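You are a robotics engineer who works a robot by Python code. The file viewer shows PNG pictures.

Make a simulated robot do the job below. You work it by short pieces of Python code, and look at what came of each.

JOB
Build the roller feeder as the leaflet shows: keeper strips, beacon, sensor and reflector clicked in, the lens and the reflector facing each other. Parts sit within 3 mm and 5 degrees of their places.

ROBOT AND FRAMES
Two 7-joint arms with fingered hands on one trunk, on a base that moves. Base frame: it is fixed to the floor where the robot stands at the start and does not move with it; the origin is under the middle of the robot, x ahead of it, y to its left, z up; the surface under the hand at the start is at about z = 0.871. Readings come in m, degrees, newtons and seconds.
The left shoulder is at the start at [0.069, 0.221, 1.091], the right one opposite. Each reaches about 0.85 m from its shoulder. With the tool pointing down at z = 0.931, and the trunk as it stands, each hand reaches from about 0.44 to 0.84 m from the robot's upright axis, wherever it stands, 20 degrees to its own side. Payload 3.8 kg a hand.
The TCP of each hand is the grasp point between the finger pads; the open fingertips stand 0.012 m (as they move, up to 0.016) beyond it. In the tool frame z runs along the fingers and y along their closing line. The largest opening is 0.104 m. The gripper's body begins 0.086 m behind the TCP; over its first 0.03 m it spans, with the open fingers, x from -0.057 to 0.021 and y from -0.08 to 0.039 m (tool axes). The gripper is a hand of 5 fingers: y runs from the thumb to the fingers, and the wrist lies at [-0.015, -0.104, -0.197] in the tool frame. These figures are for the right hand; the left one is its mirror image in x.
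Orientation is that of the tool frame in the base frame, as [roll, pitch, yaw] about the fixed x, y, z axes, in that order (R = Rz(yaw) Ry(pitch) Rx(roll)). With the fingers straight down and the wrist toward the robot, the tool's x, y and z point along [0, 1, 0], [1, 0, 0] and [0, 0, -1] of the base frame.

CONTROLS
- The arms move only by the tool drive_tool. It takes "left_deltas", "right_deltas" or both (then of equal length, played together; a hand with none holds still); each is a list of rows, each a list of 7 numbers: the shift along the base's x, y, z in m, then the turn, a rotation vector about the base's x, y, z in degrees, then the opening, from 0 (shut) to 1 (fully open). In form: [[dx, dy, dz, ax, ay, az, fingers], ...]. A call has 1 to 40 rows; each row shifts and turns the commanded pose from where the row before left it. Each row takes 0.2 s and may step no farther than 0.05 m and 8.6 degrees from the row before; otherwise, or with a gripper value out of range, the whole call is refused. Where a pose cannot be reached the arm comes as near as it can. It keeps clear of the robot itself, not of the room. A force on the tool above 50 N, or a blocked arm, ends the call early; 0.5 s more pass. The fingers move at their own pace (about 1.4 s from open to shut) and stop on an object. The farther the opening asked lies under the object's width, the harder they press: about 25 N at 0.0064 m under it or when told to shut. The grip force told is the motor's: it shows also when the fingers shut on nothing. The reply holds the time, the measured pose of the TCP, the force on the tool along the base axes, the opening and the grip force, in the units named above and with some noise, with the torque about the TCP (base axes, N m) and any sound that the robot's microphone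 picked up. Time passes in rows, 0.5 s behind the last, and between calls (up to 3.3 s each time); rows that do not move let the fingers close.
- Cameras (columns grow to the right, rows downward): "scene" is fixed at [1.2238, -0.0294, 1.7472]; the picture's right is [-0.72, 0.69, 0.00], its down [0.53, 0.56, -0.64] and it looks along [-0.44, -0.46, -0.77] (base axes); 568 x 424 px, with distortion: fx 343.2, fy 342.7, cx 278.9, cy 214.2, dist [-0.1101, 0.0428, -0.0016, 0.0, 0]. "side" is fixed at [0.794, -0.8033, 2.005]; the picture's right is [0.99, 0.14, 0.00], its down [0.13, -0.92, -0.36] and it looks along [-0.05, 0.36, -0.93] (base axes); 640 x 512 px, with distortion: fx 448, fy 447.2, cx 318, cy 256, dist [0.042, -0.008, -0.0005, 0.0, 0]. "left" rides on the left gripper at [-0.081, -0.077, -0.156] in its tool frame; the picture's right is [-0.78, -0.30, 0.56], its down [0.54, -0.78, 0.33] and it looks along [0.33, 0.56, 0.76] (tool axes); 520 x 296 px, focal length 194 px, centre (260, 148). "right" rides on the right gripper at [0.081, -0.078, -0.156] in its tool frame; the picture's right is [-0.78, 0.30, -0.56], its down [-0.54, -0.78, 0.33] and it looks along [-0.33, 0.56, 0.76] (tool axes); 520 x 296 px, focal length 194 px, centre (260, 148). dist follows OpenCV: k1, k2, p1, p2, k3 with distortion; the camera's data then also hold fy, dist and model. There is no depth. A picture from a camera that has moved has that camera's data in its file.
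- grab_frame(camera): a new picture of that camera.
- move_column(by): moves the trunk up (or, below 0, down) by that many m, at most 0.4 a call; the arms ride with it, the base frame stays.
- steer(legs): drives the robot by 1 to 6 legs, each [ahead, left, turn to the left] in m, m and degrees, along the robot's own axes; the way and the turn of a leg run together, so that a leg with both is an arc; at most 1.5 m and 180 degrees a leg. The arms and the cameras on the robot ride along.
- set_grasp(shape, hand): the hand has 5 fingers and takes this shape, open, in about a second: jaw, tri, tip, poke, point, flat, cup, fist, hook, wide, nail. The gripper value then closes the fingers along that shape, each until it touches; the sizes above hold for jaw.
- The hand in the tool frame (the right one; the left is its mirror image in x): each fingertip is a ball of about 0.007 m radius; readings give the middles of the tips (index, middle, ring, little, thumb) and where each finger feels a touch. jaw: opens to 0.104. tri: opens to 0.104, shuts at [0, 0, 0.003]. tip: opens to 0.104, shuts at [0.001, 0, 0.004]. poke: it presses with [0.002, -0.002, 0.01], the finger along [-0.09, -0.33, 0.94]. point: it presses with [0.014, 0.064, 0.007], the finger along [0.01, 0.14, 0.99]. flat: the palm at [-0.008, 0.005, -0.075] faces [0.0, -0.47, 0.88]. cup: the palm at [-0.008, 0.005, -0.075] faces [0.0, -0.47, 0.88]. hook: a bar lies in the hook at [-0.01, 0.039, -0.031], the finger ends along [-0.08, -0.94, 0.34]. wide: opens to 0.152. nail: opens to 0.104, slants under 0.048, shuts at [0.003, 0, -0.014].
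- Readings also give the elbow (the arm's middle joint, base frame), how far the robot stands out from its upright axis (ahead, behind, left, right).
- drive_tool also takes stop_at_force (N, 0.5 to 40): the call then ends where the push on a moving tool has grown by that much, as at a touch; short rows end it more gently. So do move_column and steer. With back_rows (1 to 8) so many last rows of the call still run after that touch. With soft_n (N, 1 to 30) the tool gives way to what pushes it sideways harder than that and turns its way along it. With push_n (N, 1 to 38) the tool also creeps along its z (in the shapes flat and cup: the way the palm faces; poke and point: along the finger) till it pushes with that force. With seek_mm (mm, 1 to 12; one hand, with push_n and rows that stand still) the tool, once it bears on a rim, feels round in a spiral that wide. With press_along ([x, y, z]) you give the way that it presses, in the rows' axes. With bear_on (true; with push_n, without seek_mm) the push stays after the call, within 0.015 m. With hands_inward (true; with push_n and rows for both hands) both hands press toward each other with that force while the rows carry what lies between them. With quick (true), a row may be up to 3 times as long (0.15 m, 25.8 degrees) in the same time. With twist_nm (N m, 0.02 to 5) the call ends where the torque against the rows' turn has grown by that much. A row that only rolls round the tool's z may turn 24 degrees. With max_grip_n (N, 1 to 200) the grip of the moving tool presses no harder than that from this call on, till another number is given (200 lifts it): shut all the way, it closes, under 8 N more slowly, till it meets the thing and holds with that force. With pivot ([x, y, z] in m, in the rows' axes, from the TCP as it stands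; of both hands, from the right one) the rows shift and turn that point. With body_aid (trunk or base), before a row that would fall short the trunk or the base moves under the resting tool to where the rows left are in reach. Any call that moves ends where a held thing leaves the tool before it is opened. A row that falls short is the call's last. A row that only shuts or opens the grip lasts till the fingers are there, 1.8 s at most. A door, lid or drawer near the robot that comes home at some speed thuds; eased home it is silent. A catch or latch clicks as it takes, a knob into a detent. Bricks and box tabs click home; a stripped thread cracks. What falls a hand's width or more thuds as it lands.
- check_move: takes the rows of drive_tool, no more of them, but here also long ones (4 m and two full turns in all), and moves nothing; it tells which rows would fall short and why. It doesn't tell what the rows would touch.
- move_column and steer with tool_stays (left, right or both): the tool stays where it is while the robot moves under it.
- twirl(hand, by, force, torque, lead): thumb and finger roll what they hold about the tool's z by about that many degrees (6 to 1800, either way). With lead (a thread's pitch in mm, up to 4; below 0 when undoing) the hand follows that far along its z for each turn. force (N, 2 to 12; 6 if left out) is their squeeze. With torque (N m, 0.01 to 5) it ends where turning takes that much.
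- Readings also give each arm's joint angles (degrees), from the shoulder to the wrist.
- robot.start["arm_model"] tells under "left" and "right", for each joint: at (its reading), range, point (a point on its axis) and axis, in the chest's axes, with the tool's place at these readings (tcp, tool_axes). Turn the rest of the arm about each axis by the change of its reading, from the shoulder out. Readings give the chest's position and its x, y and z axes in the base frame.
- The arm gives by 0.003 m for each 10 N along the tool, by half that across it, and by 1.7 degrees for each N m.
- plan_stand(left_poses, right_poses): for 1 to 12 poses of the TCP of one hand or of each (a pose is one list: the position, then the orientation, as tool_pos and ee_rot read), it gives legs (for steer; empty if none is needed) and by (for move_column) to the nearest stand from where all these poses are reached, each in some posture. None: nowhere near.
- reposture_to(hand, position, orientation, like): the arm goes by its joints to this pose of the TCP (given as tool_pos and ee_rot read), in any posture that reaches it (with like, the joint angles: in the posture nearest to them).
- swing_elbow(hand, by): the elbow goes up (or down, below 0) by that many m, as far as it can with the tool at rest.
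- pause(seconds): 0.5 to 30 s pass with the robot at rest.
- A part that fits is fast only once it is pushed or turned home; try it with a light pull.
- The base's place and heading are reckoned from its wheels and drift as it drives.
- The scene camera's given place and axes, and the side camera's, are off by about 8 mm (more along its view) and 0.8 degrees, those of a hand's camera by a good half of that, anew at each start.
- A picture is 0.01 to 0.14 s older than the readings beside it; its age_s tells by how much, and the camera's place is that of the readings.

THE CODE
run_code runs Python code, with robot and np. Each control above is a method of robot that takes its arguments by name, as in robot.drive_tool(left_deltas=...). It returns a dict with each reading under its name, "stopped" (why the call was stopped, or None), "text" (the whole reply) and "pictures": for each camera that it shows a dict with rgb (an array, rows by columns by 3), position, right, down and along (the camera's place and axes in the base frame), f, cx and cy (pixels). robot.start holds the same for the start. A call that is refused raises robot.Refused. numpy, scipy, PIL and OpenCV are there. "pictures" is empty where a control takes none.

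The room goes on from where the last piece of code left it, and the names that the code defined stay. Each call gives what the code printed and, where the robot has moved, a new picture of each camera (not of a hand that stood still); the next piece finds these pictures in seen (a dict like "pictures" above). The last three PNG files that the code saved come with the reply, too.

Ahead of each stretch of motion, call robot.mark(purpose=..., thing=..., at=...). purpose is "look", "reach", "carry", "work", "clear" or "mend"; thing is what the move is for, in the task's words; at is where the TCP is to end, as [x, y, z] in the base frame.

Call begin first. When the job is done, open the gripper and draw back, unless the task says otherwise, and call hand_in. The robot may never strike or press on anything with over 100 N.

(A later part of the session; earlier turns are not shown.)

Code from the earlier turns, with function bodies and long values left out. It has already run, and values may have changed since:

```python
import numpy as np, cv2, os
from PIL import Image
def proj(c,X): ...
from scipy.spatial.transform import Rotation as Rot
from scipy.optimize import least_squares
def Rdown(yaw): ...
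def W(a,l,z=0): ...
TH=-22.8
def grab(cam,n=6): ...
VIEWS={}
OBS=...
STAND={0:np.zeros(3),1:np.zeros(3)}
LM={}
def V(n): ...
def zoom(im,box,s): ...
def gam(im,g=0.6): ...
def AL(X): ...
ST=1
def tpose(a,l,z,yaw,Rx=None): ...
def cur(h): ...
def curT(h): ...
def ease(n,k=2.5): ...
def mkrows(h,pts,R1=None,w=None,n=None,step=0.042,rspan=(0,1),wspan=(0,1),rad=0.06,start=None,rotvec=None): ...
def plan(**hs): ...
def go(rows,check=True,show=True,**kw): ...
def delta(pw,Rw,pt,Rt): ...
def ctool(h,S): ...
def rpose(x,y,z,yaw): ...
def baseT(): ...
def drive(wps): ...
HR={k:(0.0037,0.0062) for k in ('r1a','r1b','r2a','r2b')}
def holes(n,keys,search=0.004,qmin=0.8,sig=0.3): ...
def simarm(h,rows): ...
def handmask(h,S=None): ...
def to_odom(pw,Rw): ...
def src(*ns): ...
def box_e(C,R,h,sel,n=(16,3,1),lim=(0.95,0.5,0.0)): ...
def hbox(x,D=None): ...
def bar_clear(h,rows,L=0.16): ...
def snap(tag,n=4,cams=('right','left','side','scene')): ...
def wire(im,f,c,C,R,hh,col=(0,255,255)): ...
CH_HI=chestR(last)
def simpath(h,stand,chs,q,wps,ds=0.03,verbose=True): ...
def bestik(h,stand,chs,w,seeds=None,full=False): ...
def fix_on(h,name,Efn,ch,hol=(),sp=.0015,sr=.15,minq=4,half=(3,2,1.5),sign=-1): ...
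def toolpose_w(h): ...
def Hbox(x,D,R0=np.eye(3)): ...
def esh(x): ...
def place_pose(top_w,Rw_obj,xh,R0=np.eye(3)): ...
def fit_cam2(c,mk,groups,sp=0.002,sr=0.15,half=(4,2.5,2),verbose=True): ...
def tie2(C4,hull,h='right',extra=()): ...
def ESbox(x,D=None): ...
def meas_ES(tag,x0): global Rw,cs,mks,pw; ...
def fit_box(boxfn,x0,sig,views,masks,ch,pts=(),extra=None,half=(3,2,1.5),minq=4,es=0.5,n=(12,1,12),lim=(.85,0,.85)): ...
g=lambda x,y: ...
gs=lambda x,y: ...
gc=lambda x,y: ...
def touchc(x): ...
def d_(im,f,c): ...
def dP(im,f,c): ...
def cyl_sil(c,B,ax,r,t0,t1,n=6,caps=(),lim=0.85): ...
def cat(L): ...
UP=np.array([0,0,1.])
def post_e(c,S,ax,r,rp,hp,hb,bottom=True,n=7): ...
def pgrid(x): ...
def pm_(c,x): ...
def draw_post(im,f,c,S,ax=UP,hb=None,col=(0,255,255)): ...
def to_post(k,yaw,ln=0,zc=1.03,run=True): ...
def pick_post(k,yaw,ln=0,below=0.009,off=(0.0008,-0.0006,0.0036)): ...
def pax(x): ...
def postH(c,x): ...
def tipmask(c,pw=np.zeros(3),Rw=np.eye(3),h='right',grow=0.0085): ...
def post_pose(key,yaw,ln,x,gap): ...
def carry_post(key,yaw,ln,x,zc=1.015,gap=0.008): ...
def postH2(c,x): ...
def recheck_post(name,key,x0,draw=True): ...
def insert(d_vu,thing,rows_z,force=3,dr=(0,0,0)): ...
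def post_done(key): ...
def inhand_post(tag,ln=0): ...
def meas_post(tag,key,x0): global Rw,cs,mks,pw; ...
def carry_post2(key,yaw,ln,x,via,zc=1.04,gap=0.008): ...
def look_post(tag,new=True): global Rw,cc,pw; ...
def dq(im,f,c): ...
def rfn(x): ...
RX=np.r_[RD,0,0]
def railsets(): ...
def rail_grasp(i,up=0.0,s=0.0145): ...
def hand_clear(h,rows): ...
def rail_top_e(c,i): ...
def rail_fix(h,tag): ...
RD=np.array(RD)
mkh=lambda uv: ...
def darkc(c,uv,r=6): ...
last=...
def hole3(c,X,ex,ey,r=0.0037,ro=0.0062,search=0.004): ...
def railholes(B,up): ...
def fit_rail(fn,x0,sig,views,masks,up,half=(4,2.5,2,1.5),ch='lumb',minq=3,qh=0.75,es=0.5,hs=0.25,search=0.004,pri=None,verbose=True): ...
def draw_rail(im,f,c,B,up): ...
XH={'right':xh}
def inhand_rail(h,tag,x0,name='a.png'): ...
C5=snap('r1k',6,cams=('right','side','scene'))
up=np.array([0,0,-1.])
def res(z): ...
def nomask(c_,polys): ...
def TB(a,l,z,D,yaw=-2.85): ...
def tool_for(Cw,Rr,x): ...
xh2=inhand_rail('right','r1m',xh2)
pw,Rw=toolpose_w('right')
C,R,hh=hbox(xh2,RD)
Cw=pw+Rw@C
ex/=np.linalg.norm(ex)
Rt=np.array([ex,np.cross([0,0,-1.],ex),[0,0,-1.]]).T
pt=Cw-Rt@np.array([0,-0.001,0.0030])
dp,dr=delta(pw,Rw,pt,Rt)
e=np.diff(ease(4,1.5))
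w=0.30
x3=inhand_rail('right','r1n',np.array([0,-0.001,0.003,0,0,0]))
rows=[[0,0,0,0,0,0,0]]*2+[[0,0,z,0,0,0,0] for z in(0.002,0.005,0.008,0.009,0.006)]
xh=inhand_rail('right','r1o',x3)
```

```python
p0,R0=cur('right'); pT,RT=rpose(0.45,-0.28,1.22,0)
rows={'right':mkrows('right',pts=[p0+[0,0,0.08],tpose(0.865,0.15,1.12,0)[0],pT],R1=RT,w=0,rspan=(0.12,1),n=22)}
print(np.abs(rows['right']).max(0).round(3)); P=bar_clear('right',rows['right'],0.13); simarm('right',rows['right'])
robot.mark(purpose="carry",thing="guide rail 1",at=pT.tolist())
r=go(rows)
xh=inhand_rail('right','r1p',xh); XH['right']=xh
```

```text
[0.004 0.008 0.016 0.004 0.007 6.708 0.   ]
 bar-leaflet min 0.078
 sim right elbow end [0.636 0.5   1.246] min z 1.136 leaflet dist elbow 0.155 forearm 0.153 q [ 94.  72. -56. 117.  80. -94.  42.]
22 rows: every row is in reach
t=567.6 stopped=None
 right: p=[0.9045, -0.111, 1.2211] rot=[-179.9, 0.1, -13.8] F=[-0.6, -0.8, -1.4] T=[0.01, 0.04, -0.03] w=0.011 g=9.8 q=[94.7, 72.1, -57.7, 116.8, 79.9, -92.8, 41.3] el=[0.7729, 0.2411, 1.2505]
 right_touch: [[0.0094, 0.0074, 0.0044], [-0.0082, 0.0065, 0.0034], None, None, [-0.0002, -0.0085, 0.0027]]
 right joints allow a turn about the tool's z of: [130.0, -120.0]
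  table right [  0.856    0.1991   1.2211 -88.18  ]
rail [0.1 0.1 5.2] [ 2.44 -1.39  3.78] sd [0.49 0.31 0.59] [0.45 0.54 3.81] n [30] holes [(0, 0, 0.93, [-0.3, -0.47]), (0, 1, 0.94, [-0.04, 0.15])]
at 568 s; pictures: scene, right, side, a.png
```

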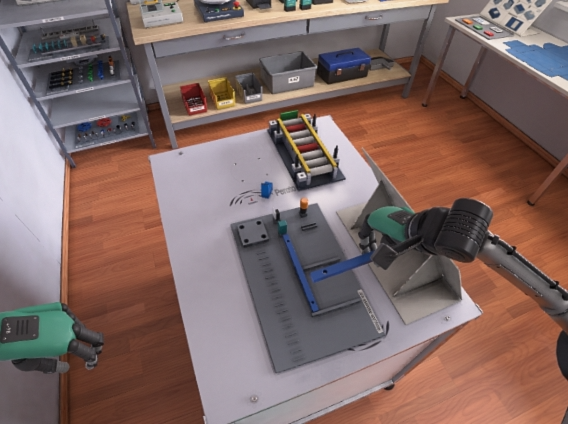

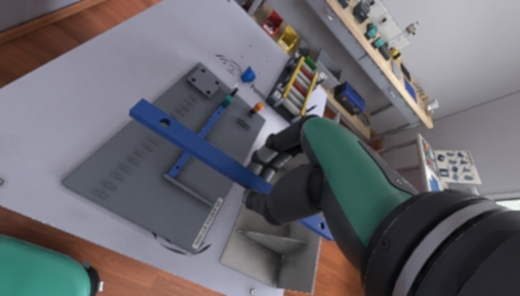

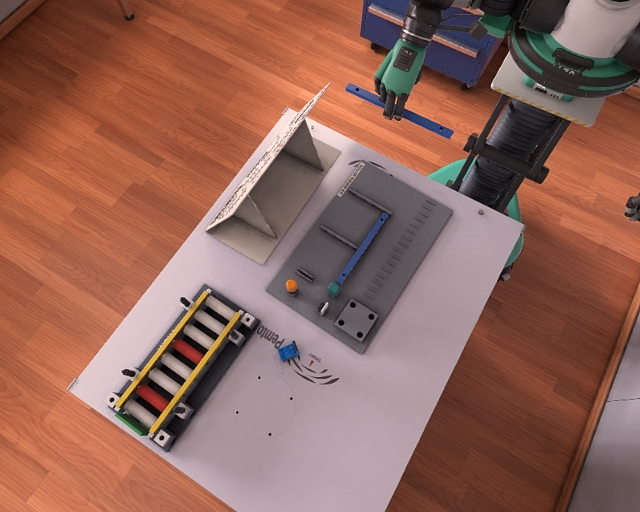

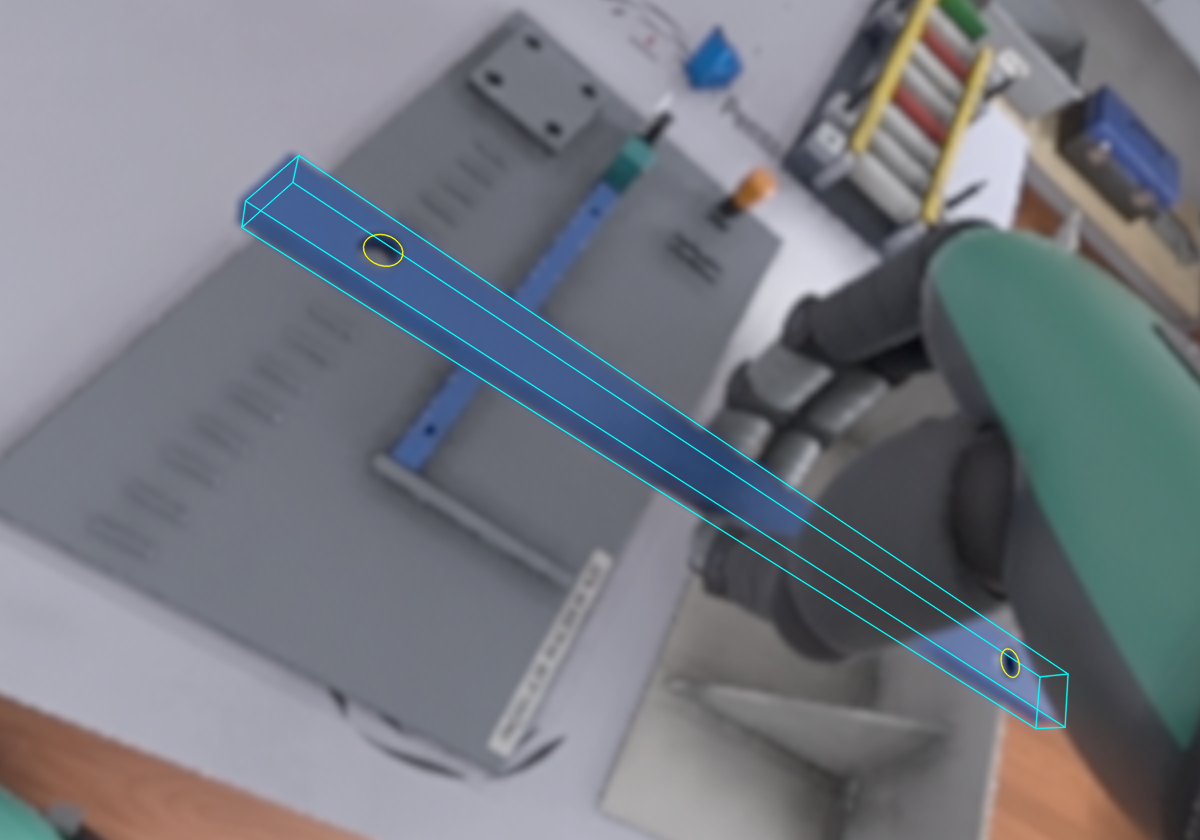

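```python
ims=[]
for n in('Rr1o','Rr1p'):
    a_=VIEWS[n][0]['rgb']; row=[]
    for box in((120,90,190,140),(290,205,345,250),(235,150,290,200)):
        im,f=zoom(gam(a_,0.7),box,9); 
        for X in(box[0]+np.arange(10,70,10)): cv2.line(im,(int((X-box[0])*9),0),(int((X-box[0])*9),600),(255,255,0),1)
        for Y in(np.arange(10,50,10)): cv2.line(im,(0,int(Y*9)),(700,int(Y*9)),(255,255,0),1)
        row.append(im[:400])
    ims.append(np.hstack(row))
Image.fromarray(np.vstack(ims)).save('a.png')
print(last['right_fingertips'])
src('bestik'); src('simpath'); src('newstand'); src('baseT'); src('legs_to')
```

```text
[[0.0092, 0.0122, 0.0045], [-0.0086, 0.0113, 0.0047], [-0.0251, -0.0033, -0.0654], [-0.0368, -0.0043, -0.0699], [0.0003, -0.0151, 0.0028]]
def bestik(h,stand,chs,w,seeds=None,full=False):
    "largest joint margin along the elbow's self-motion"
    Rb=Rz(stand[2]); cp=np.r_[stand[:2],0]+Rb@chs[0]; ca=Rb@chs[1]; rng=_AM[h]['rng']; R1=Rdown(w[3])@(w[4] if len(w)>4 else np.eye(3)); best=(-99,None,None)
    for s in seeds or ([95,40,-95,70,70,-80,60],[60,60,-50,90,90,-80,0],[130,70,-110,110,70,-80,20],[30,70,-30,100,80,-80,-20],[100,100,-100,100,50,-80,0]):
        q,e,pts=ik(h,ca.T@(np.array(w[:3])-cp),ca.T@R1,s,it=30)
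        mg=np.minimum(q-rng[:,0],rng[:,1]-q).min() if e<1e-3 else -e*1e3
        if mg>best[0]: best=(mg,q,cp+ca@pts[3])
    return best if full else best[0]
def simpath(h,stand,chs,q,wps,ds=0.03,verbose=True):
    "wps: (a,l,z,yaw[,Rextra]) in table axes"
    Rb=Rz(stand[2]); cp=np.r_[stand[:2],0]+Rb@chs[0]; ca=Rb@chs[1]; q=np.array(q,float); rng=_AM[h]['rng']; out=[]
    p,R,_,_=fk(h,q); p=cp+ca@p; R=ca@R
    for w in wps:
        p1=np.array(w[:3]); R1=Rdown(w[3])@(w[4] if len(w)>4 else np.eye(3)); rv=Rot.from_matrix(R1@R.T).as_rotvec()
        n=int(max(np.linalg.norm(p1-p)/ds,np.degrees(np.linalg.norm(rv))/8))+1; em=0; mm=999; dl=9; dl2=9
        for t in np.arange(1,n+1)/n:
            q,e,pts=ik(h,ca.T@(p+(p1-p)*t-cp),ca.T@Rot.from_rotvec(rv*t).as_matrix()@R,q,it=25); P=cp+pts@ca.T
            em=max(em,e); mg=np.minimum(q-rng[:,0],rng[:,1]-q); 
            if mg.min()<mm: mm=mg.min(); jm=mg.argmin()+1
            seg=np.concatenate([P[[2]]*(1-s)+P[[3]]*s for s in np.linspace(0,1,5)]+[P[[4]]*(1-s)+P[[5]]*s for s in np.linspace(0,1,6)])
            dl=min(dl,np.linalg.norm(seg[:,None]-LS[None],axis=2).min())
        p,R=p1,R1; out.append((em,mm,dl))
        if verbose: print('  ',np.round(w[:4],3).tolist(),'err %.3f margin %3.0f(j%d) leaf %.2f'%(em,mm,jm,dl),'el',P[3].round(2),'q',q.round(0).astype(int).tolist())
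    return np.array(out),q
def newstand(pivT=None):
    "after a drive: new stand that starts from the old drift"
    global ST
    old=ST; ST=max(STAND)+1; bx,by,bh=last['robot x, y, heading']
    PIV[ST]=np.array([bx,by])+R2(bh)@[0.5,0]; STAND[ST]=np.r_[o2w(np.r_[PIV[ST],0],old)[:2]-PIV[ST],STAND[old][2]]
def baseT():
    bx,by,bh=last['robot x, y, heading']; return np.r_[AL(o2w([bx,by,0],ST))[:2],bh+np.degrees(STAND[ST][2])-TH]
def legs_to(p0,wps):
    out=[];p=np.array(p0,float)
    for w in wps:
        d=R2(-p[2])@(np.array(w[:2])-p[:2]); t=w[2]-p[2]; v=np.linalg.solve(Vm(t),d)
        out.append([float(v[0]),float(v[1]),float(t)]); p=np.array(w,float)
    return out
at 568 s; pictures: a.png
```

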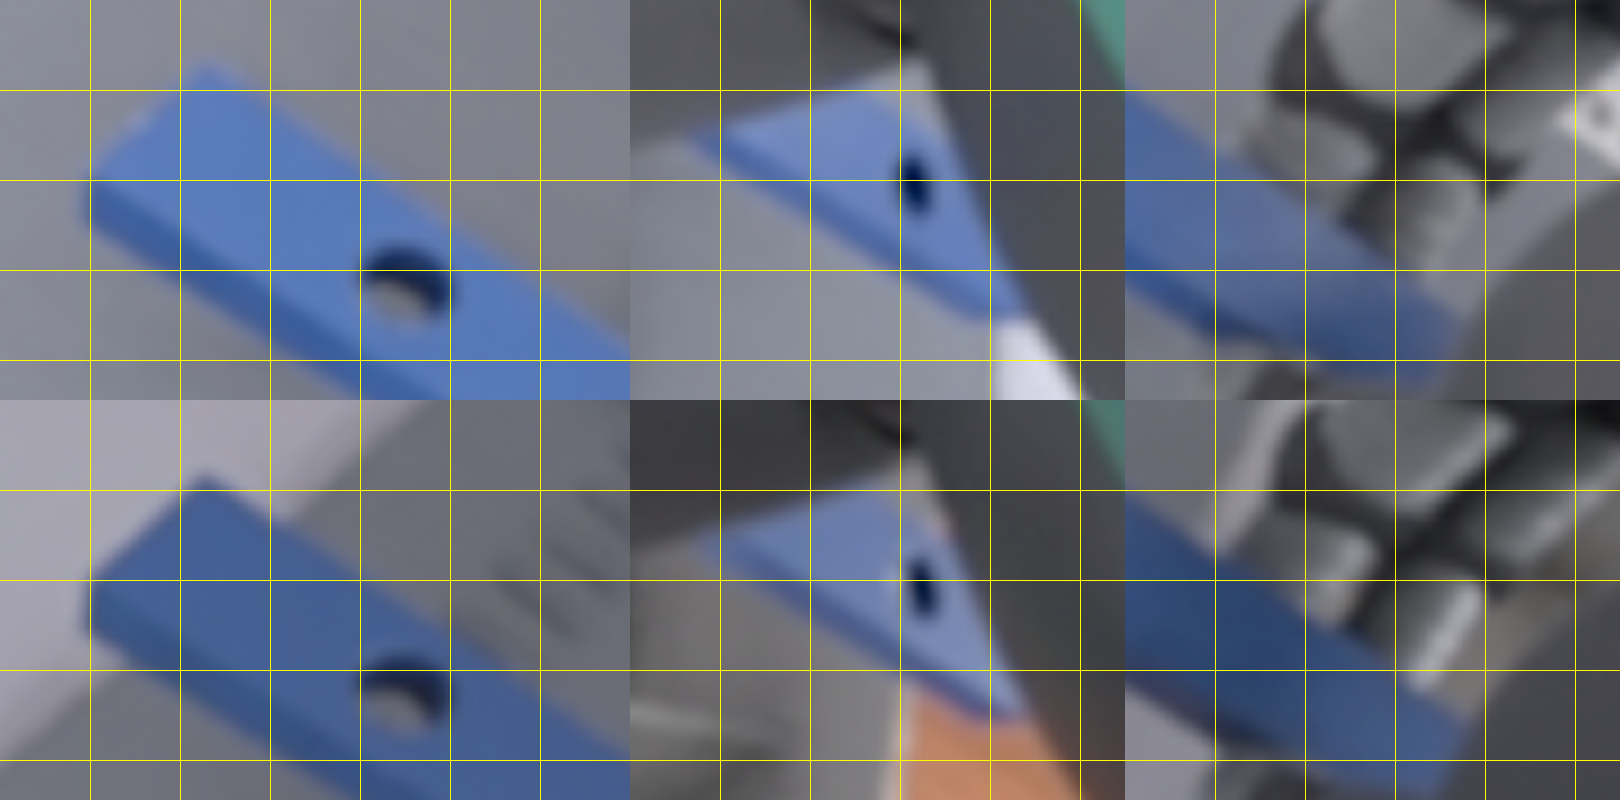

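```python
CCs={}
for n in('Rr1j','Rr1l','Rr1n','Rr1o'):
    OBS[:]=[o for o in OBS if o[0]!=n]
    c=V(n); holes(n,['r2a','r2b'],search=0.006)
    CCs[n]=fix_on('right',n,lambda c:rail_top_e(c,1),'lum',sp=0.002,half=(3,2,1.5),minq=3)[0]
fnb=lambda x:TB(x[0],x[1],x[2]-0.006,[x[4],x[3],0.012],yaw=x[5])
xb0=np.array([0.847,0.0092,0.889,0.006,0.144,-2.85])
ims=[]
for n in('Rr1l','Rr1o'):
    c=CCs[n]; im,f=zoom(gam(c['rgb'],0.6),(100,100,240,260),6); wire(im,f,c,*fnb(xb0)); wire(im,f,c,*rfn(RX)[1]); ims.append(im)
Image.fromarray(np.hstack(ims)).save('a.png')
```

```text
Rr1j holes [('r2a', [1.3, -1.0]), ('r2b', [3.7, -0.7])]
n 45 med 0.76 shift [ 0.5 -2.  -0.2] [ 0.04 -0.05  0.09]
vis a,l,z [0.8689 0.0293 0.9285] yaw 177.53 lean a,l [-0.35 -5.06]
   read [  0.856    0.1991   1.2211 -88.18  ]
Rr1l holes [('r2a', [2.7, -0.5])]
n 46 med 0.52 shift [ -0.6   1.3 -10.8] [ 0.04 -0.02 -0.02]
vis a,l,z [0.8491 0.0976 0.9121] yaw 180.35 lean a,l [ -2.92 -13.31]
   read [  0.856    0.1991   1.2211 -88.18  ]
Rr1n holes [('r2a', [2.9, 0.2])]
n 44 med 0.39 shift [-0.8  3.  -8.4] [ 0.04 -0.04 -0.15]
vis a,l,z [0.8491 0.0828 0.8892] yaw 177.57 lean a,l [-0.06  0.22]
   read [  0.856    0.1991   1.2211 -88.18  ]
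Rr1o holes [('r2a', [2.4, -0.7])]
n 46 med 0.33 shift [-0.   1.8 -6.9] [ 0.03 -0.04 -0.15]
vis a,l,z [0.8489 0.0815 0.9195] yaw 177.54 lean a,l [-0.11  0.12]
   read [  0.856    0.1991   1.2211 -88.18  ]
at 568 s; pictures: a.png
```

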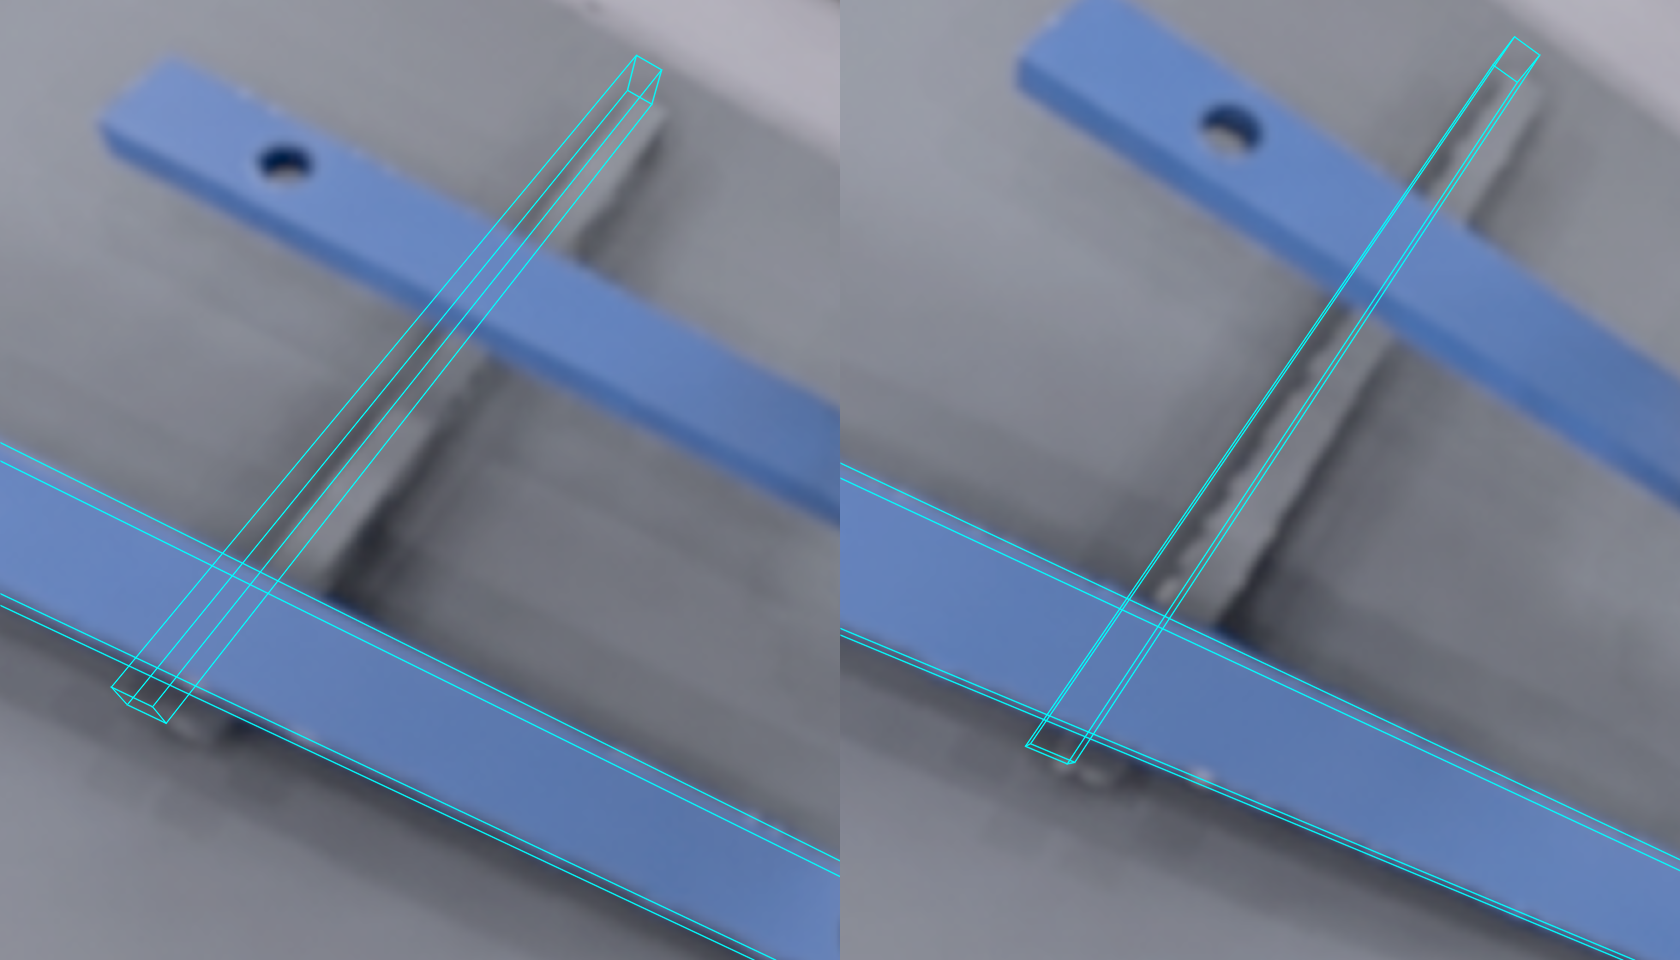

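```python
ims=[]
for n in('Rr1j','Rr1l','Rr1n','Rr1o'):
    c=V(n); im,f=zoom(gam(c['rgb'],0.6),(0,100,320,296),2.5); wire(im,f,c,*fnb(xb0)); draw_rail(im,f,c,rfn(RX)[1],UP); ims.append(im)
Image.fromarray(np.vstack([np.hstack(ims[:2]),np.hstack(ims[2:])])).save('a.png')
c=C5['side']; im,f=zoom(gam(c['rgb'],0.6),(325,195,405,295),9); draw_rail(im,f,c,rfn(RX)[1],UP); Image.fromarray(im).save('b.png')
print([(o[0],o[1],np.round(o[2],1)) for o in OBS if o[1] in('r2a','r2b')])
```

```text
[('L0', 'r2a', array([323.6,  63.6])), ('L0', 'r2b', array([403. ,  25.3])), ('side', 'r2a', array([381.4, 219.2])), ('scene', 'r2a', array([312.3, 302. ])), ('L2', 'r2a', array([351. , 198.8])), ('R2', 'r2a', array([47.1, 68.4])), ('L3', 'r2a', array([417.6, 263.1])), ('side', 'r2b', array([343.3, 274.7])), ('scene', 'r2b', array([287.8, 240.7])), ('L2', 'r2b', array([311.4, 127.9])), ('R2', 'r2b', array([124.9,  21.2])), ('L3', 'r2b', array([311.6, 111. ])), ('L4', 'r2b', array([289.8,  82.3])), ('L5', 'r2b', array([284.5,  76.1])), ('L7', 'r2b', array([289.8,  82.5])), ('L9', 'r2a', array([273.7, 133.7])), ('R10', 'r2a', array([116.9, 108.4])), ('R10', 'r2b', array([174. ,  57.3])), ('R11', 'r2b', array([304.1, 100.7])), ('R16', 'r2a', array([188.4, 247.6])), ('R16', 'r2b', array([262.7, 282. ])), ('R25', 'r2a', array([218.2, 197.2])), ('R25', 'r2b', array([249.6, 137. ])), ('L25', 'r2b', array([444.1,  13.7])), ('R36', 'r2a', array([225.3, 193.2])), ('R36', 'r2b', array([255.5, 136.2])), ('R47', 'r2a', array([219.1, 198.9])), ('R47', 'r2b', array([250.1, 138.2])), ('R57', 'r2a', array([205.5, 177.2])), ('R57', 'r2b', array([239.8, 120.7])), ('L57', 'r2a', array([249.4, 101.9])), ('L27', 'r2a', array([290.6,  82.1])), ('L27', 'r2b', array([242. ,  12.8])), ('L38', 'r2a', array([349. , 163.7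])), ('L38', 'r2b', array([267.1,  47.7])), ('L49', 'r2a', array([325.6, 129.9])), ('L49', 'r2b', array([258.5,  33. ])), ('R58', 'r2a', array([ 73.4, 115.1])), ('R58', 'r2b', array([140.2,  60.2])), ('L58', 'r2a', array([271.7, 146.2])), ('L58', 'r2b', array([221. , 175.3])), ('Lk5', 'r2a', array([343. , 262.5])), ('R60', 'r2b', array([254.1, 118.7])), ('R60', 'r2a', array([254.6,  64.3])), ('Rp5', 'r2a', array([95.2, 22.3])), ('Rp5', 'r2b', array([165.3, 171.2])), ('Rp6', 'r2a', array([92.8, 21.1])), ('Rp6', 'r2b', array([163.6, 172.2])), ('Rp9', 'r2b', array([ 49.5, 203.7])), ('Rp10', 'r2b', array([ 39.3, 204.4])), ('Rp13', 'r2b', array([101.6, 253.6])), ('Rp14', 'r2b', array([ 93. , 254.1])), ('R61', 'r2a', array([154.4, 112.8])), ('R61', 'r2b', array([209.7,  75.3])), ('Rr1', 'r2a', array([290.9, 253. ])), ('Rr1', 'r2b', array([120. , 170.9])), ('Rr1m', 'r2a', array([252.9, 254.4])), ('Rr1j', 'r2a', array([290.6, 251.2])), ('Rr1j', 'r2b', array([117.3, 166.9])), ('Rr1l', 'r2a', array([243.7, 255.1])), ('Rr1n', 'r2a', array([265.2, 258.9])), ('Rr1o', 'r2a', array([248.9, 256.2]))]
at 568 s; pictures: a.png, b.png
```

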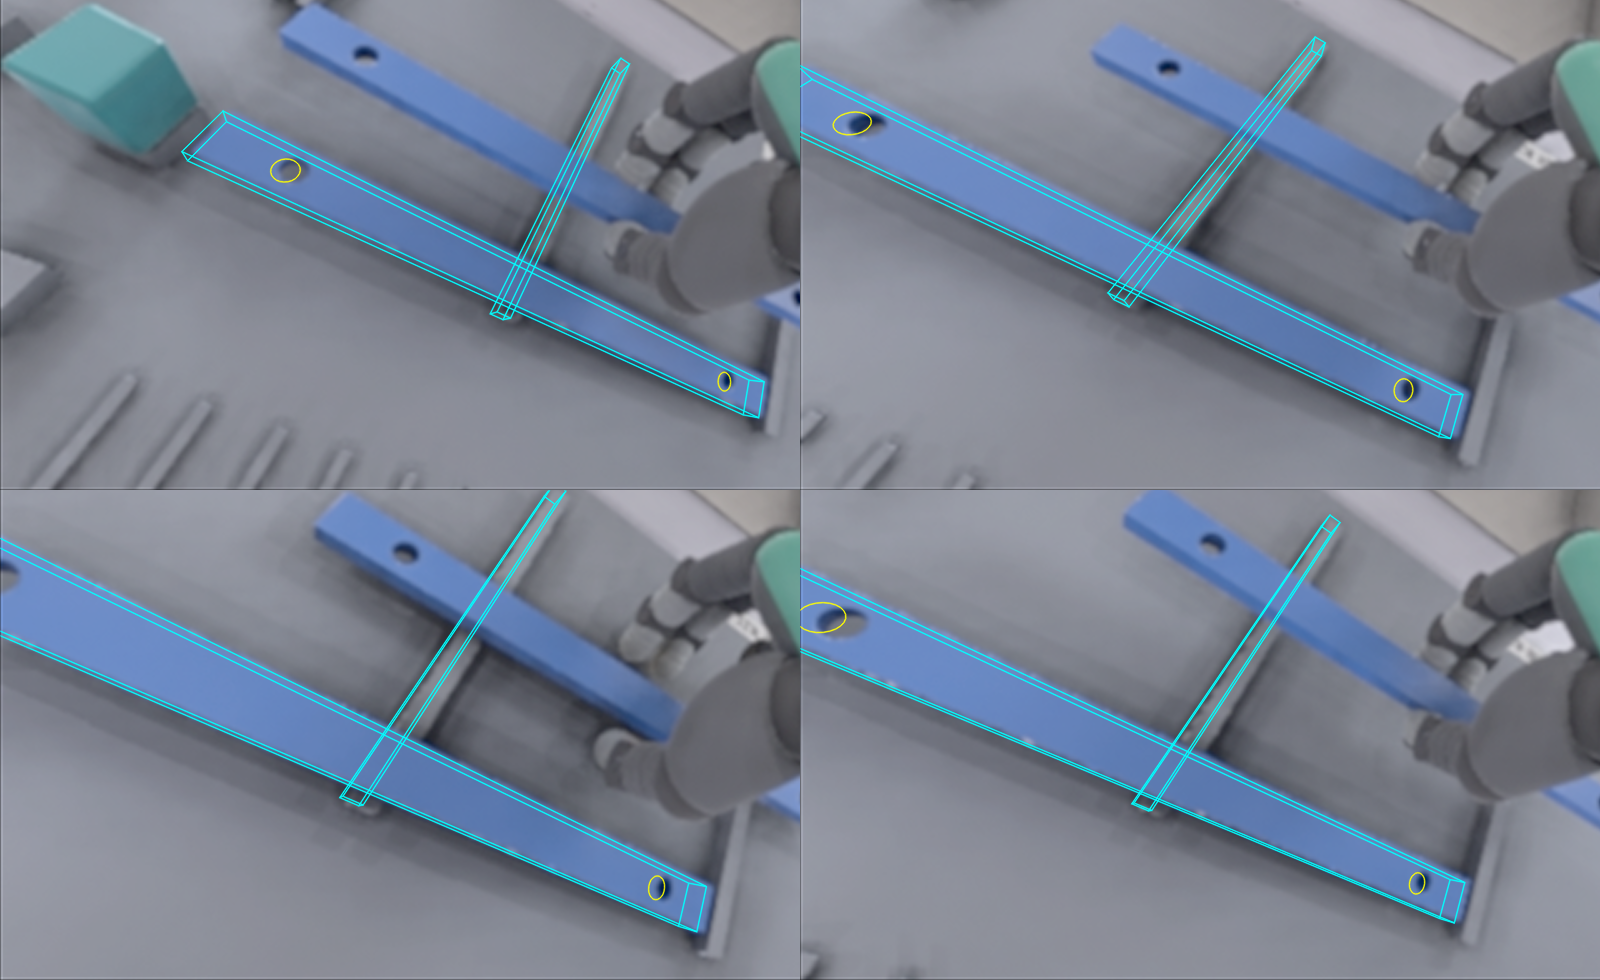

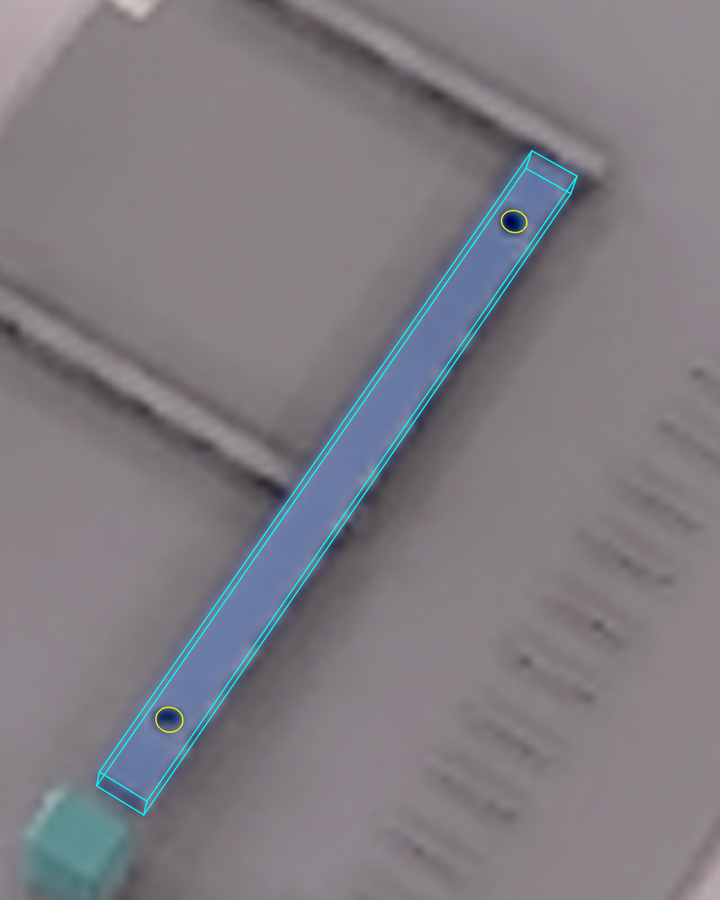

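```python
OBS[:]=[o for o in OBS if o[0] not in('Rr1l','Rr1m','Rr1n','Rr1o')]
shv=W(-0.0007,-0.0032,0.0003)-W(0,0,0)
CV={n:dict(V(n),position=V(n)['position']+shv) for n in('Rr1l','Rr1m','Rr1n','Rr1o')}; CV['Rr1j']=CCs['Rr1j']
def bar_top(c,x):
    C,R,hh=fnb(x); return box_e(C,R,hh,[(0,1,s,2,1) for s in(-1,1)],n=(30,3,0))
xb0=np.array([0.848,0.0095,0.888,0.0075,0.146,-2.85])
ims=[]
for n in('Rr1j','Rr1m','Rr1o'):
    c=CV[n]; m=proj(c,W(0.90,0.008,0.889))[0].astype(int); im,f=zoom(gam(c['rgb'],0.5),(m[0]-30,m[1]-45,m[0]+30,m[1]+45),10); wire(im,f,c,*fnb(xb0)); draw_rail(im,f,c,rfn(RX)[1],UP); ims.append(im)
Image.fromarray(np.hstack(ims)).save('a.png')
print(AL(rfn(RX)[1][0]))
```

```text
[0.9081 0.0146 0.8939]
at 568 s; pictures: a.png
```

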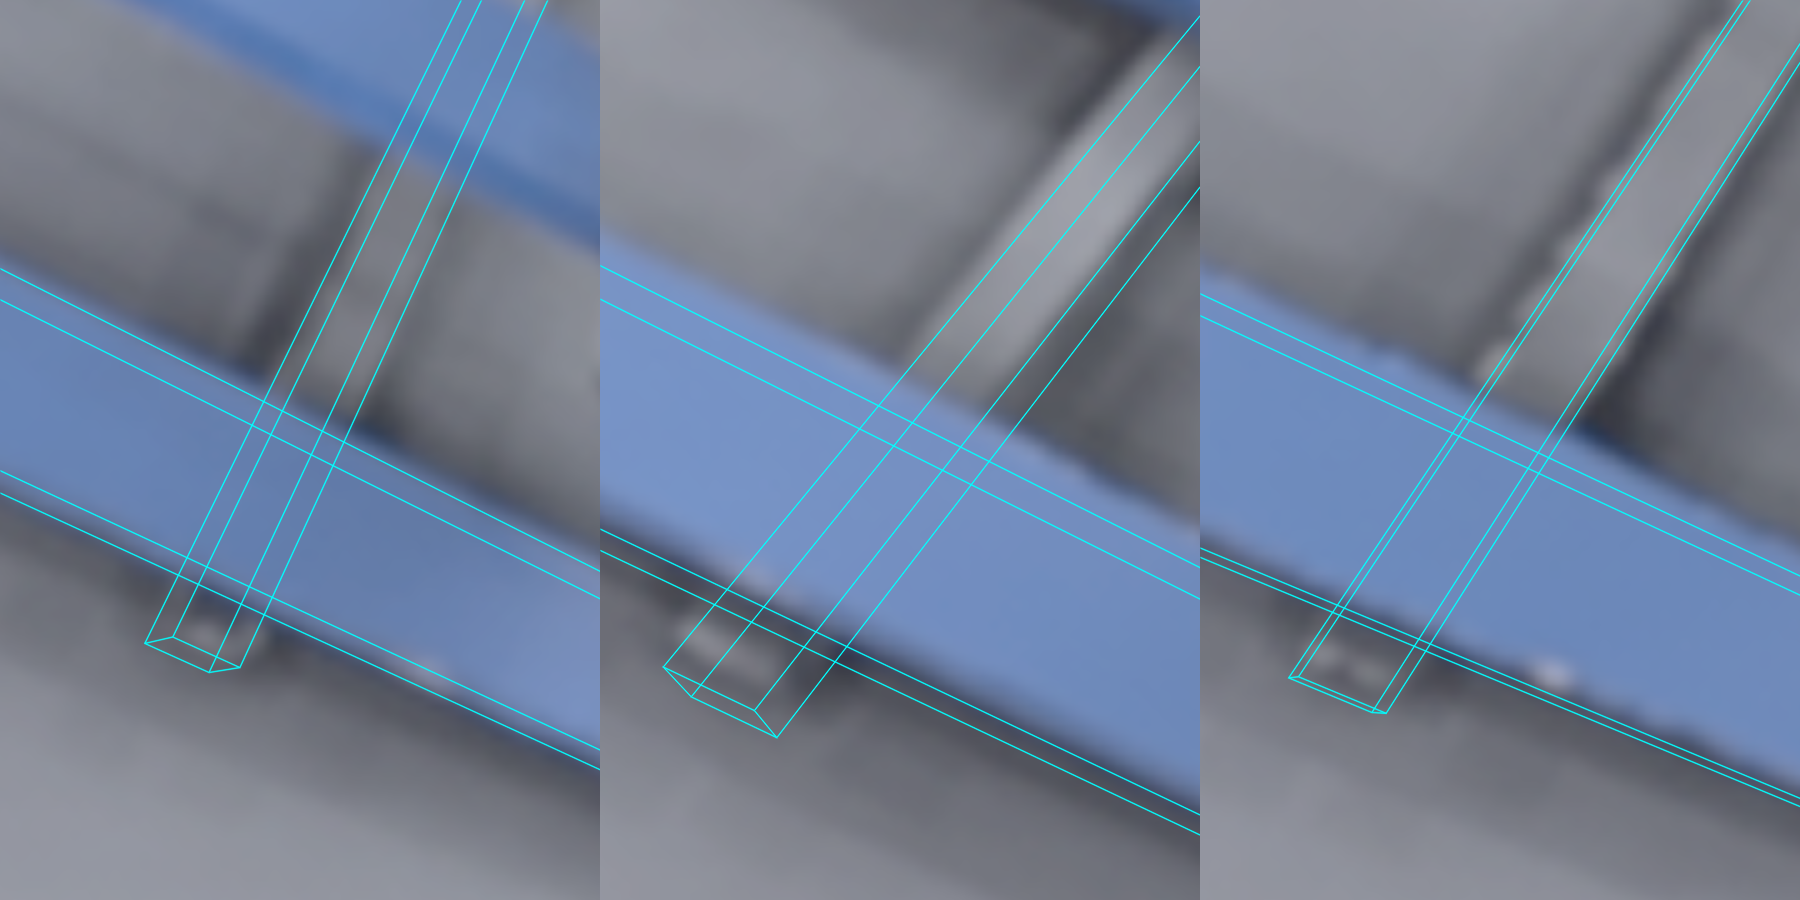

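```python
pt,Rt=rail_grasp(1,0,s=0.0005); print(AL(pt)); Rx=Rdown(177.15+TH).T@Rt
print(baseT(), last['left_joint angles'])
for st in [baseT(),(1.05,0.64,-90),(0.99,0.63,-90),(0.93,0.63,-90)]:
    b=bestik('left',st,CH_HI,(0.908,0.015,0.90,177.15,Rx),full=True); print(np.round(st,3),np.round(b[0],1),None if b[1] is None else (b[1].round(0),b[2].round(2)))
simpath('left',baseT(),CH_HI,last['left_joint angles'],[(1.2,0.05,1.15,180),(0.93,0.015,1.02,177.15,Rx),(0.908,0.015,0.90,177.15,Rx)])
print(curT('left'))
```

```text
[0.9081 0.0155 0.8979]
[  1.1217   0.6587 -88.1799] [74.4, 44.1, -26.0, 87.2, 103.1, -115.0, -42.7]
[  1.122   0.659 -88.18 ] -77.8 (array([ 80., -14., -83.,  29., 102., -51., -62.]), array([1.21, 0.38, 1.15]))
[  1.05   0.64 -90.  ] -31.9 (array([ 83., -10., -89.,  24., 116., -58., -70.]), array([1.14, 0.35, 1.16]))
[  0.99   0.63 -90.  ] -1.8 (array([ 84., -12., -90.,  11., 122., -65., -81.]), array([1.12, 0.32, 1.16]))
[  0.93   0.63 -90.  ] 29.0 (array([ 85.,   6., -94.,  36., 123., -61., -75.]), array([1.15, 0.31, 1.16]))
   [1.2, 0.05, 1.15, 180.0] err 0.000 margin   1(j6) leaf 0.68 el [1.36 0.34 1.24] q [97, 6, -43, 30, 84, -100, -65]
   [0.93, 0.015, 1.02, 177.15] err 0.076 margin   0(j4) leaf 0.44 el [1.24 0.36 1.18] q [93, -23, -47, 2, 77, -68, -71]
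   [0.908, 0.015, 0.9, 177.15] err 0.123 margin   0(j2) leaf 0.43 el [1.21 0.37 1.16] q [75, -16, -58, 22, 76, -60, -64]
[  1.3781   0.218    1.2226 181.9207]
at 568 s; pictures: none, as the robot has not moved
```

```python
robot.mark(purpose="reach",thing="guide rail 2",at=to_odom(*rail_grasp(1,0,s=0.0005))[0].tolist())
r=drive([(0.93,0.63,-90)])
C4=snap('62',5,cams=('right','left'))
for n in('R62','L62'): holes(n,[k for k in HR if k not in('r1a','r1b') and not k.startswith('post') and k in LM],search=0.012)
xh=inhand_rail('right','r1q',xh)
print(list(HR))
```

```text
legs [[0.026, -0.192, -1.82]] clear 0.062
t=569.7 stopped=None
 right_touch: [[0.0094, 0.0066, 0.0037], [-0.0077, 0.0057, 0.0031], None, None, [-0.0007, -0.0084, 0.0036]]
base [  0.9293   0.6301 -89.7799]
R62 holes [('r2a', [2.0, 1.1]), ('r2b', [1.1, 0.8]), ('beac', [0.5, 0.3])]
L62 holes [('r2a', [-0.2, -1.2]), ('r2b', [0.6, -1.4])]
rail [-0.1 -1.   3. ] [1.53 0.11 2.74] sd [0.26 0.27 0.49] [0.22 0.39 2.15] n [27] holes [(0, 0, 0.95, [0.13, 0.06]), (0, 1, 0.95, [0.07, 0.04])]
['r1a', 'r1b', 'r2a', 'r2b', 'screwBL', 'kFL', 'kFR', 'kBL', 'kBR', 'postFL', 'postFR', 'postBL', 'postBR', 'refl', 'sens', 'beac']
at 570 s; pictures: scene, right, left, side, a.png
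```

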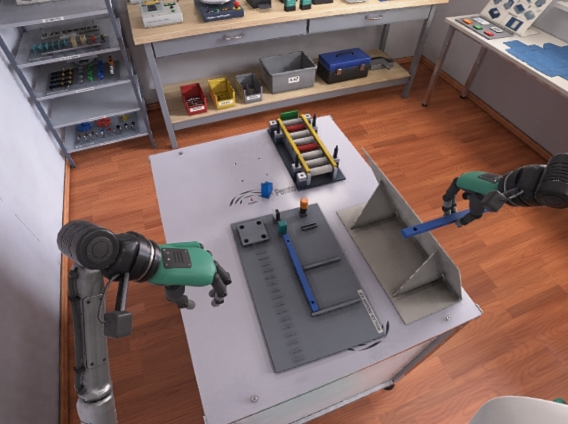

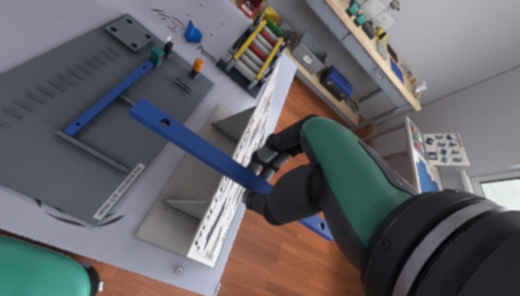

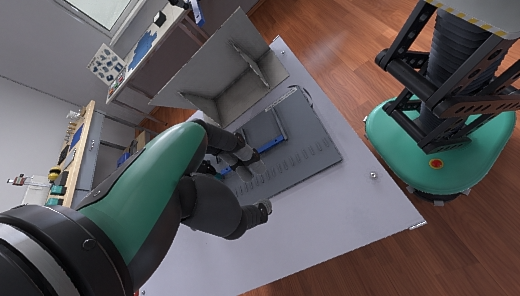

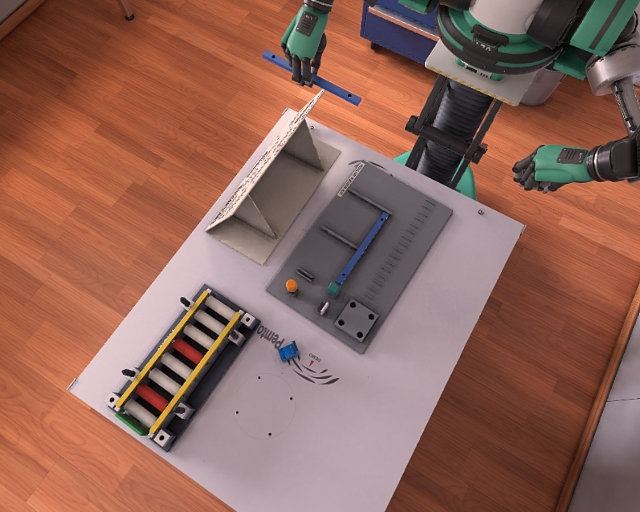

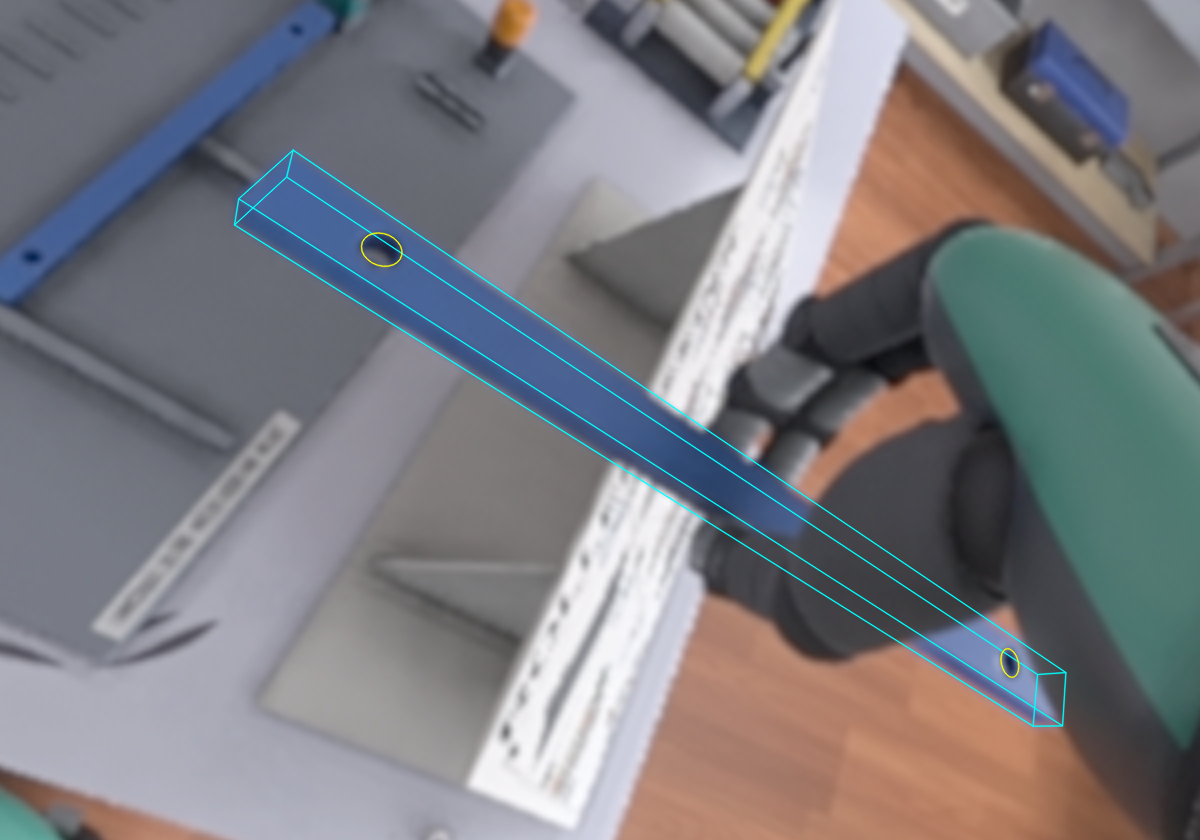

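```python
def fit_stand(names,pri=(0.02,0.02,0.01)):
    s0=STAND[ST].copy(); ob=[o for o in OBS if o[0] in names and o[1] in LM]
    def res(z):
        STAND[ST]=s0+z*pri
        return np.concatenate([(proj(V(o[0]),LM[o[1]])[0]-o[2])/max(o[3],0.4) for o in ob]+[z])
    s=least_squares(res,np.zeros(3),loss='cauchy',f_scale=3); res(s.x); print('stand change',((STAND[ST]-s0)*[1e3,1e3,57.3]).round(2),'res',np.abs(s.fun[:-3]).max().round(1),'base',baseT())
fit_stand(['R62','L62'])
pt,Rt=rail_grasp(1,0.034,s=0.0005); pe,Re=to_odom(pt,Rt)
rows=plan(left=dict(pts=[tpose(0.93,0.03,1.05,0)[0],pe],R1=Re,w=0.27,rad=0.1))
print(len(rows['left'])); simarm('left',rows['left'])
robot.mark(purpose="reach",thing="guide rail 2",at=to_odom(*rail_grasp(1,0,s=0.0005))[0].tolist())
r=go(rows)
```

```text
stand change [ 3.5  -2.37 -0.26] res 1.6 base [  0.9357   0.6293 -90.0418]
13
 sim left elbow end [1.131 0.322 1.143] min z 1.143 leaflet dist elbow 0.478 forearm 0.356 q [ 72.  -1. -49.  33.  77. -74. -73.]
13 rows: every row is in reach
t=573.4 stopped=None
 left: p=[0.9037, -0.3014, 0.9308] rot=[-179.9, -5.0, -107.2] F=[-0.2, -0.5, -1.1] T=[0.0, 0.01, 0.03] w=0.0281 g=0.0 q=[73.5, 0.6, -54.9, 32.1, 83.7, -72.2, -73.6] el=[1.2016, -0.0684, 1.1502]
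 right_touch: [[0.0094, 0.0065, 0.004], [-0.0088, 0.0055, 0.0025], None, None, [0.0008, -0.0098, 0.0028]]
 left joints allow a turn about the tool's z of: [0.0, -150.0]
  table left [  0.9101   0.0148   0.9308 178.1669]
at 573 s; pictures: scene, left, side
```

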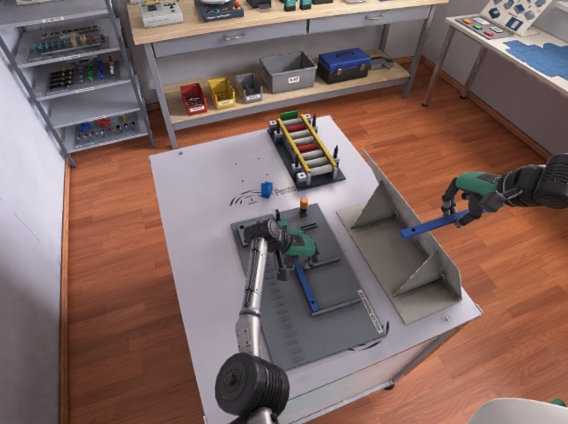

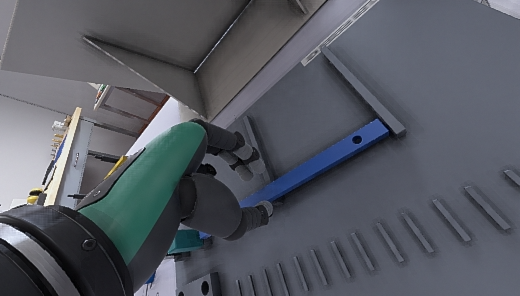

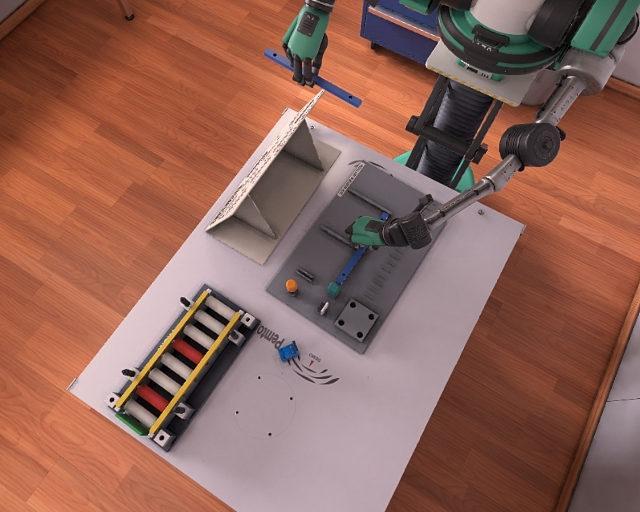

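```python
def box2h(B,pw,Rw):
    C,R,hh=B; Rl=Rw.T@R
    if Rl[2,2]<0: Rl=Rl@np.diag([1,-1,-1.])
    if Rl[0,0]<0: Rl=Rl@np.diag([-1,-1,1.])
    return np.r_[Rw.T@(C-pw),Rot.from_matrix(Rl).as_euler('zyx',degrees=True)]
pw,Rw=toolpose_w('left'); x0=box2h(rfn(RX)[1],pw,Rw); print((x0[:3]*1e3).round(1),x0[3:].round(2))
VIEWS['Lr2']=(grab('left',6),'left',ST); ct=ctool('left',VIEWS['Lr2'][0])
x2=fit_rail(lambda x:hbox(x,RD),x0,(.003,.003,.001,.4,.2,.3),[ct],[handmask('left')],up,search=0.005)
im,f=zoom(gam(ct['rgb'],0.6),(170,90,430,270),5); draw_rail(im,f,ct,hbox(x2,RD),up)
Q=hbox(x2,RD)[1]@hbox(x0,RD)[1].T
Cb,Rb_,hb=fnb(np.array([0.848,0.0095,0.8885,0.008,0.146,-2.85])); wire(im,f,ct,x2[:3]+Q@(Rw.T@(Cb-pw)-x0[:3]),Q@Rw.T@Rb_,hb)
Image.fromarray(im).save('a.png'); print(last['left_fingertips'])
```

```text
[-2.9  2.1 36.8] [ 0.03  0.01 -0.1 ]
rail [-3.3  2.9 37.2] [-0.02  0.01 -0.15] sd [0.2  0.39 0.85] [0.15 0.19 0.3 ] n [37] holes [(0, 1, 0.96, [0.01, 0.18])]
[[-0.0082, 0.0209, 0.0045], [0.0095, 0.0211, 0.0045], [0.0252, -0.0073, -0.0558], [0.0356, -0.0084, -0.0608], [0.0, -0.0218, 0.0028]]
at 573 s; pictures: a.png
```

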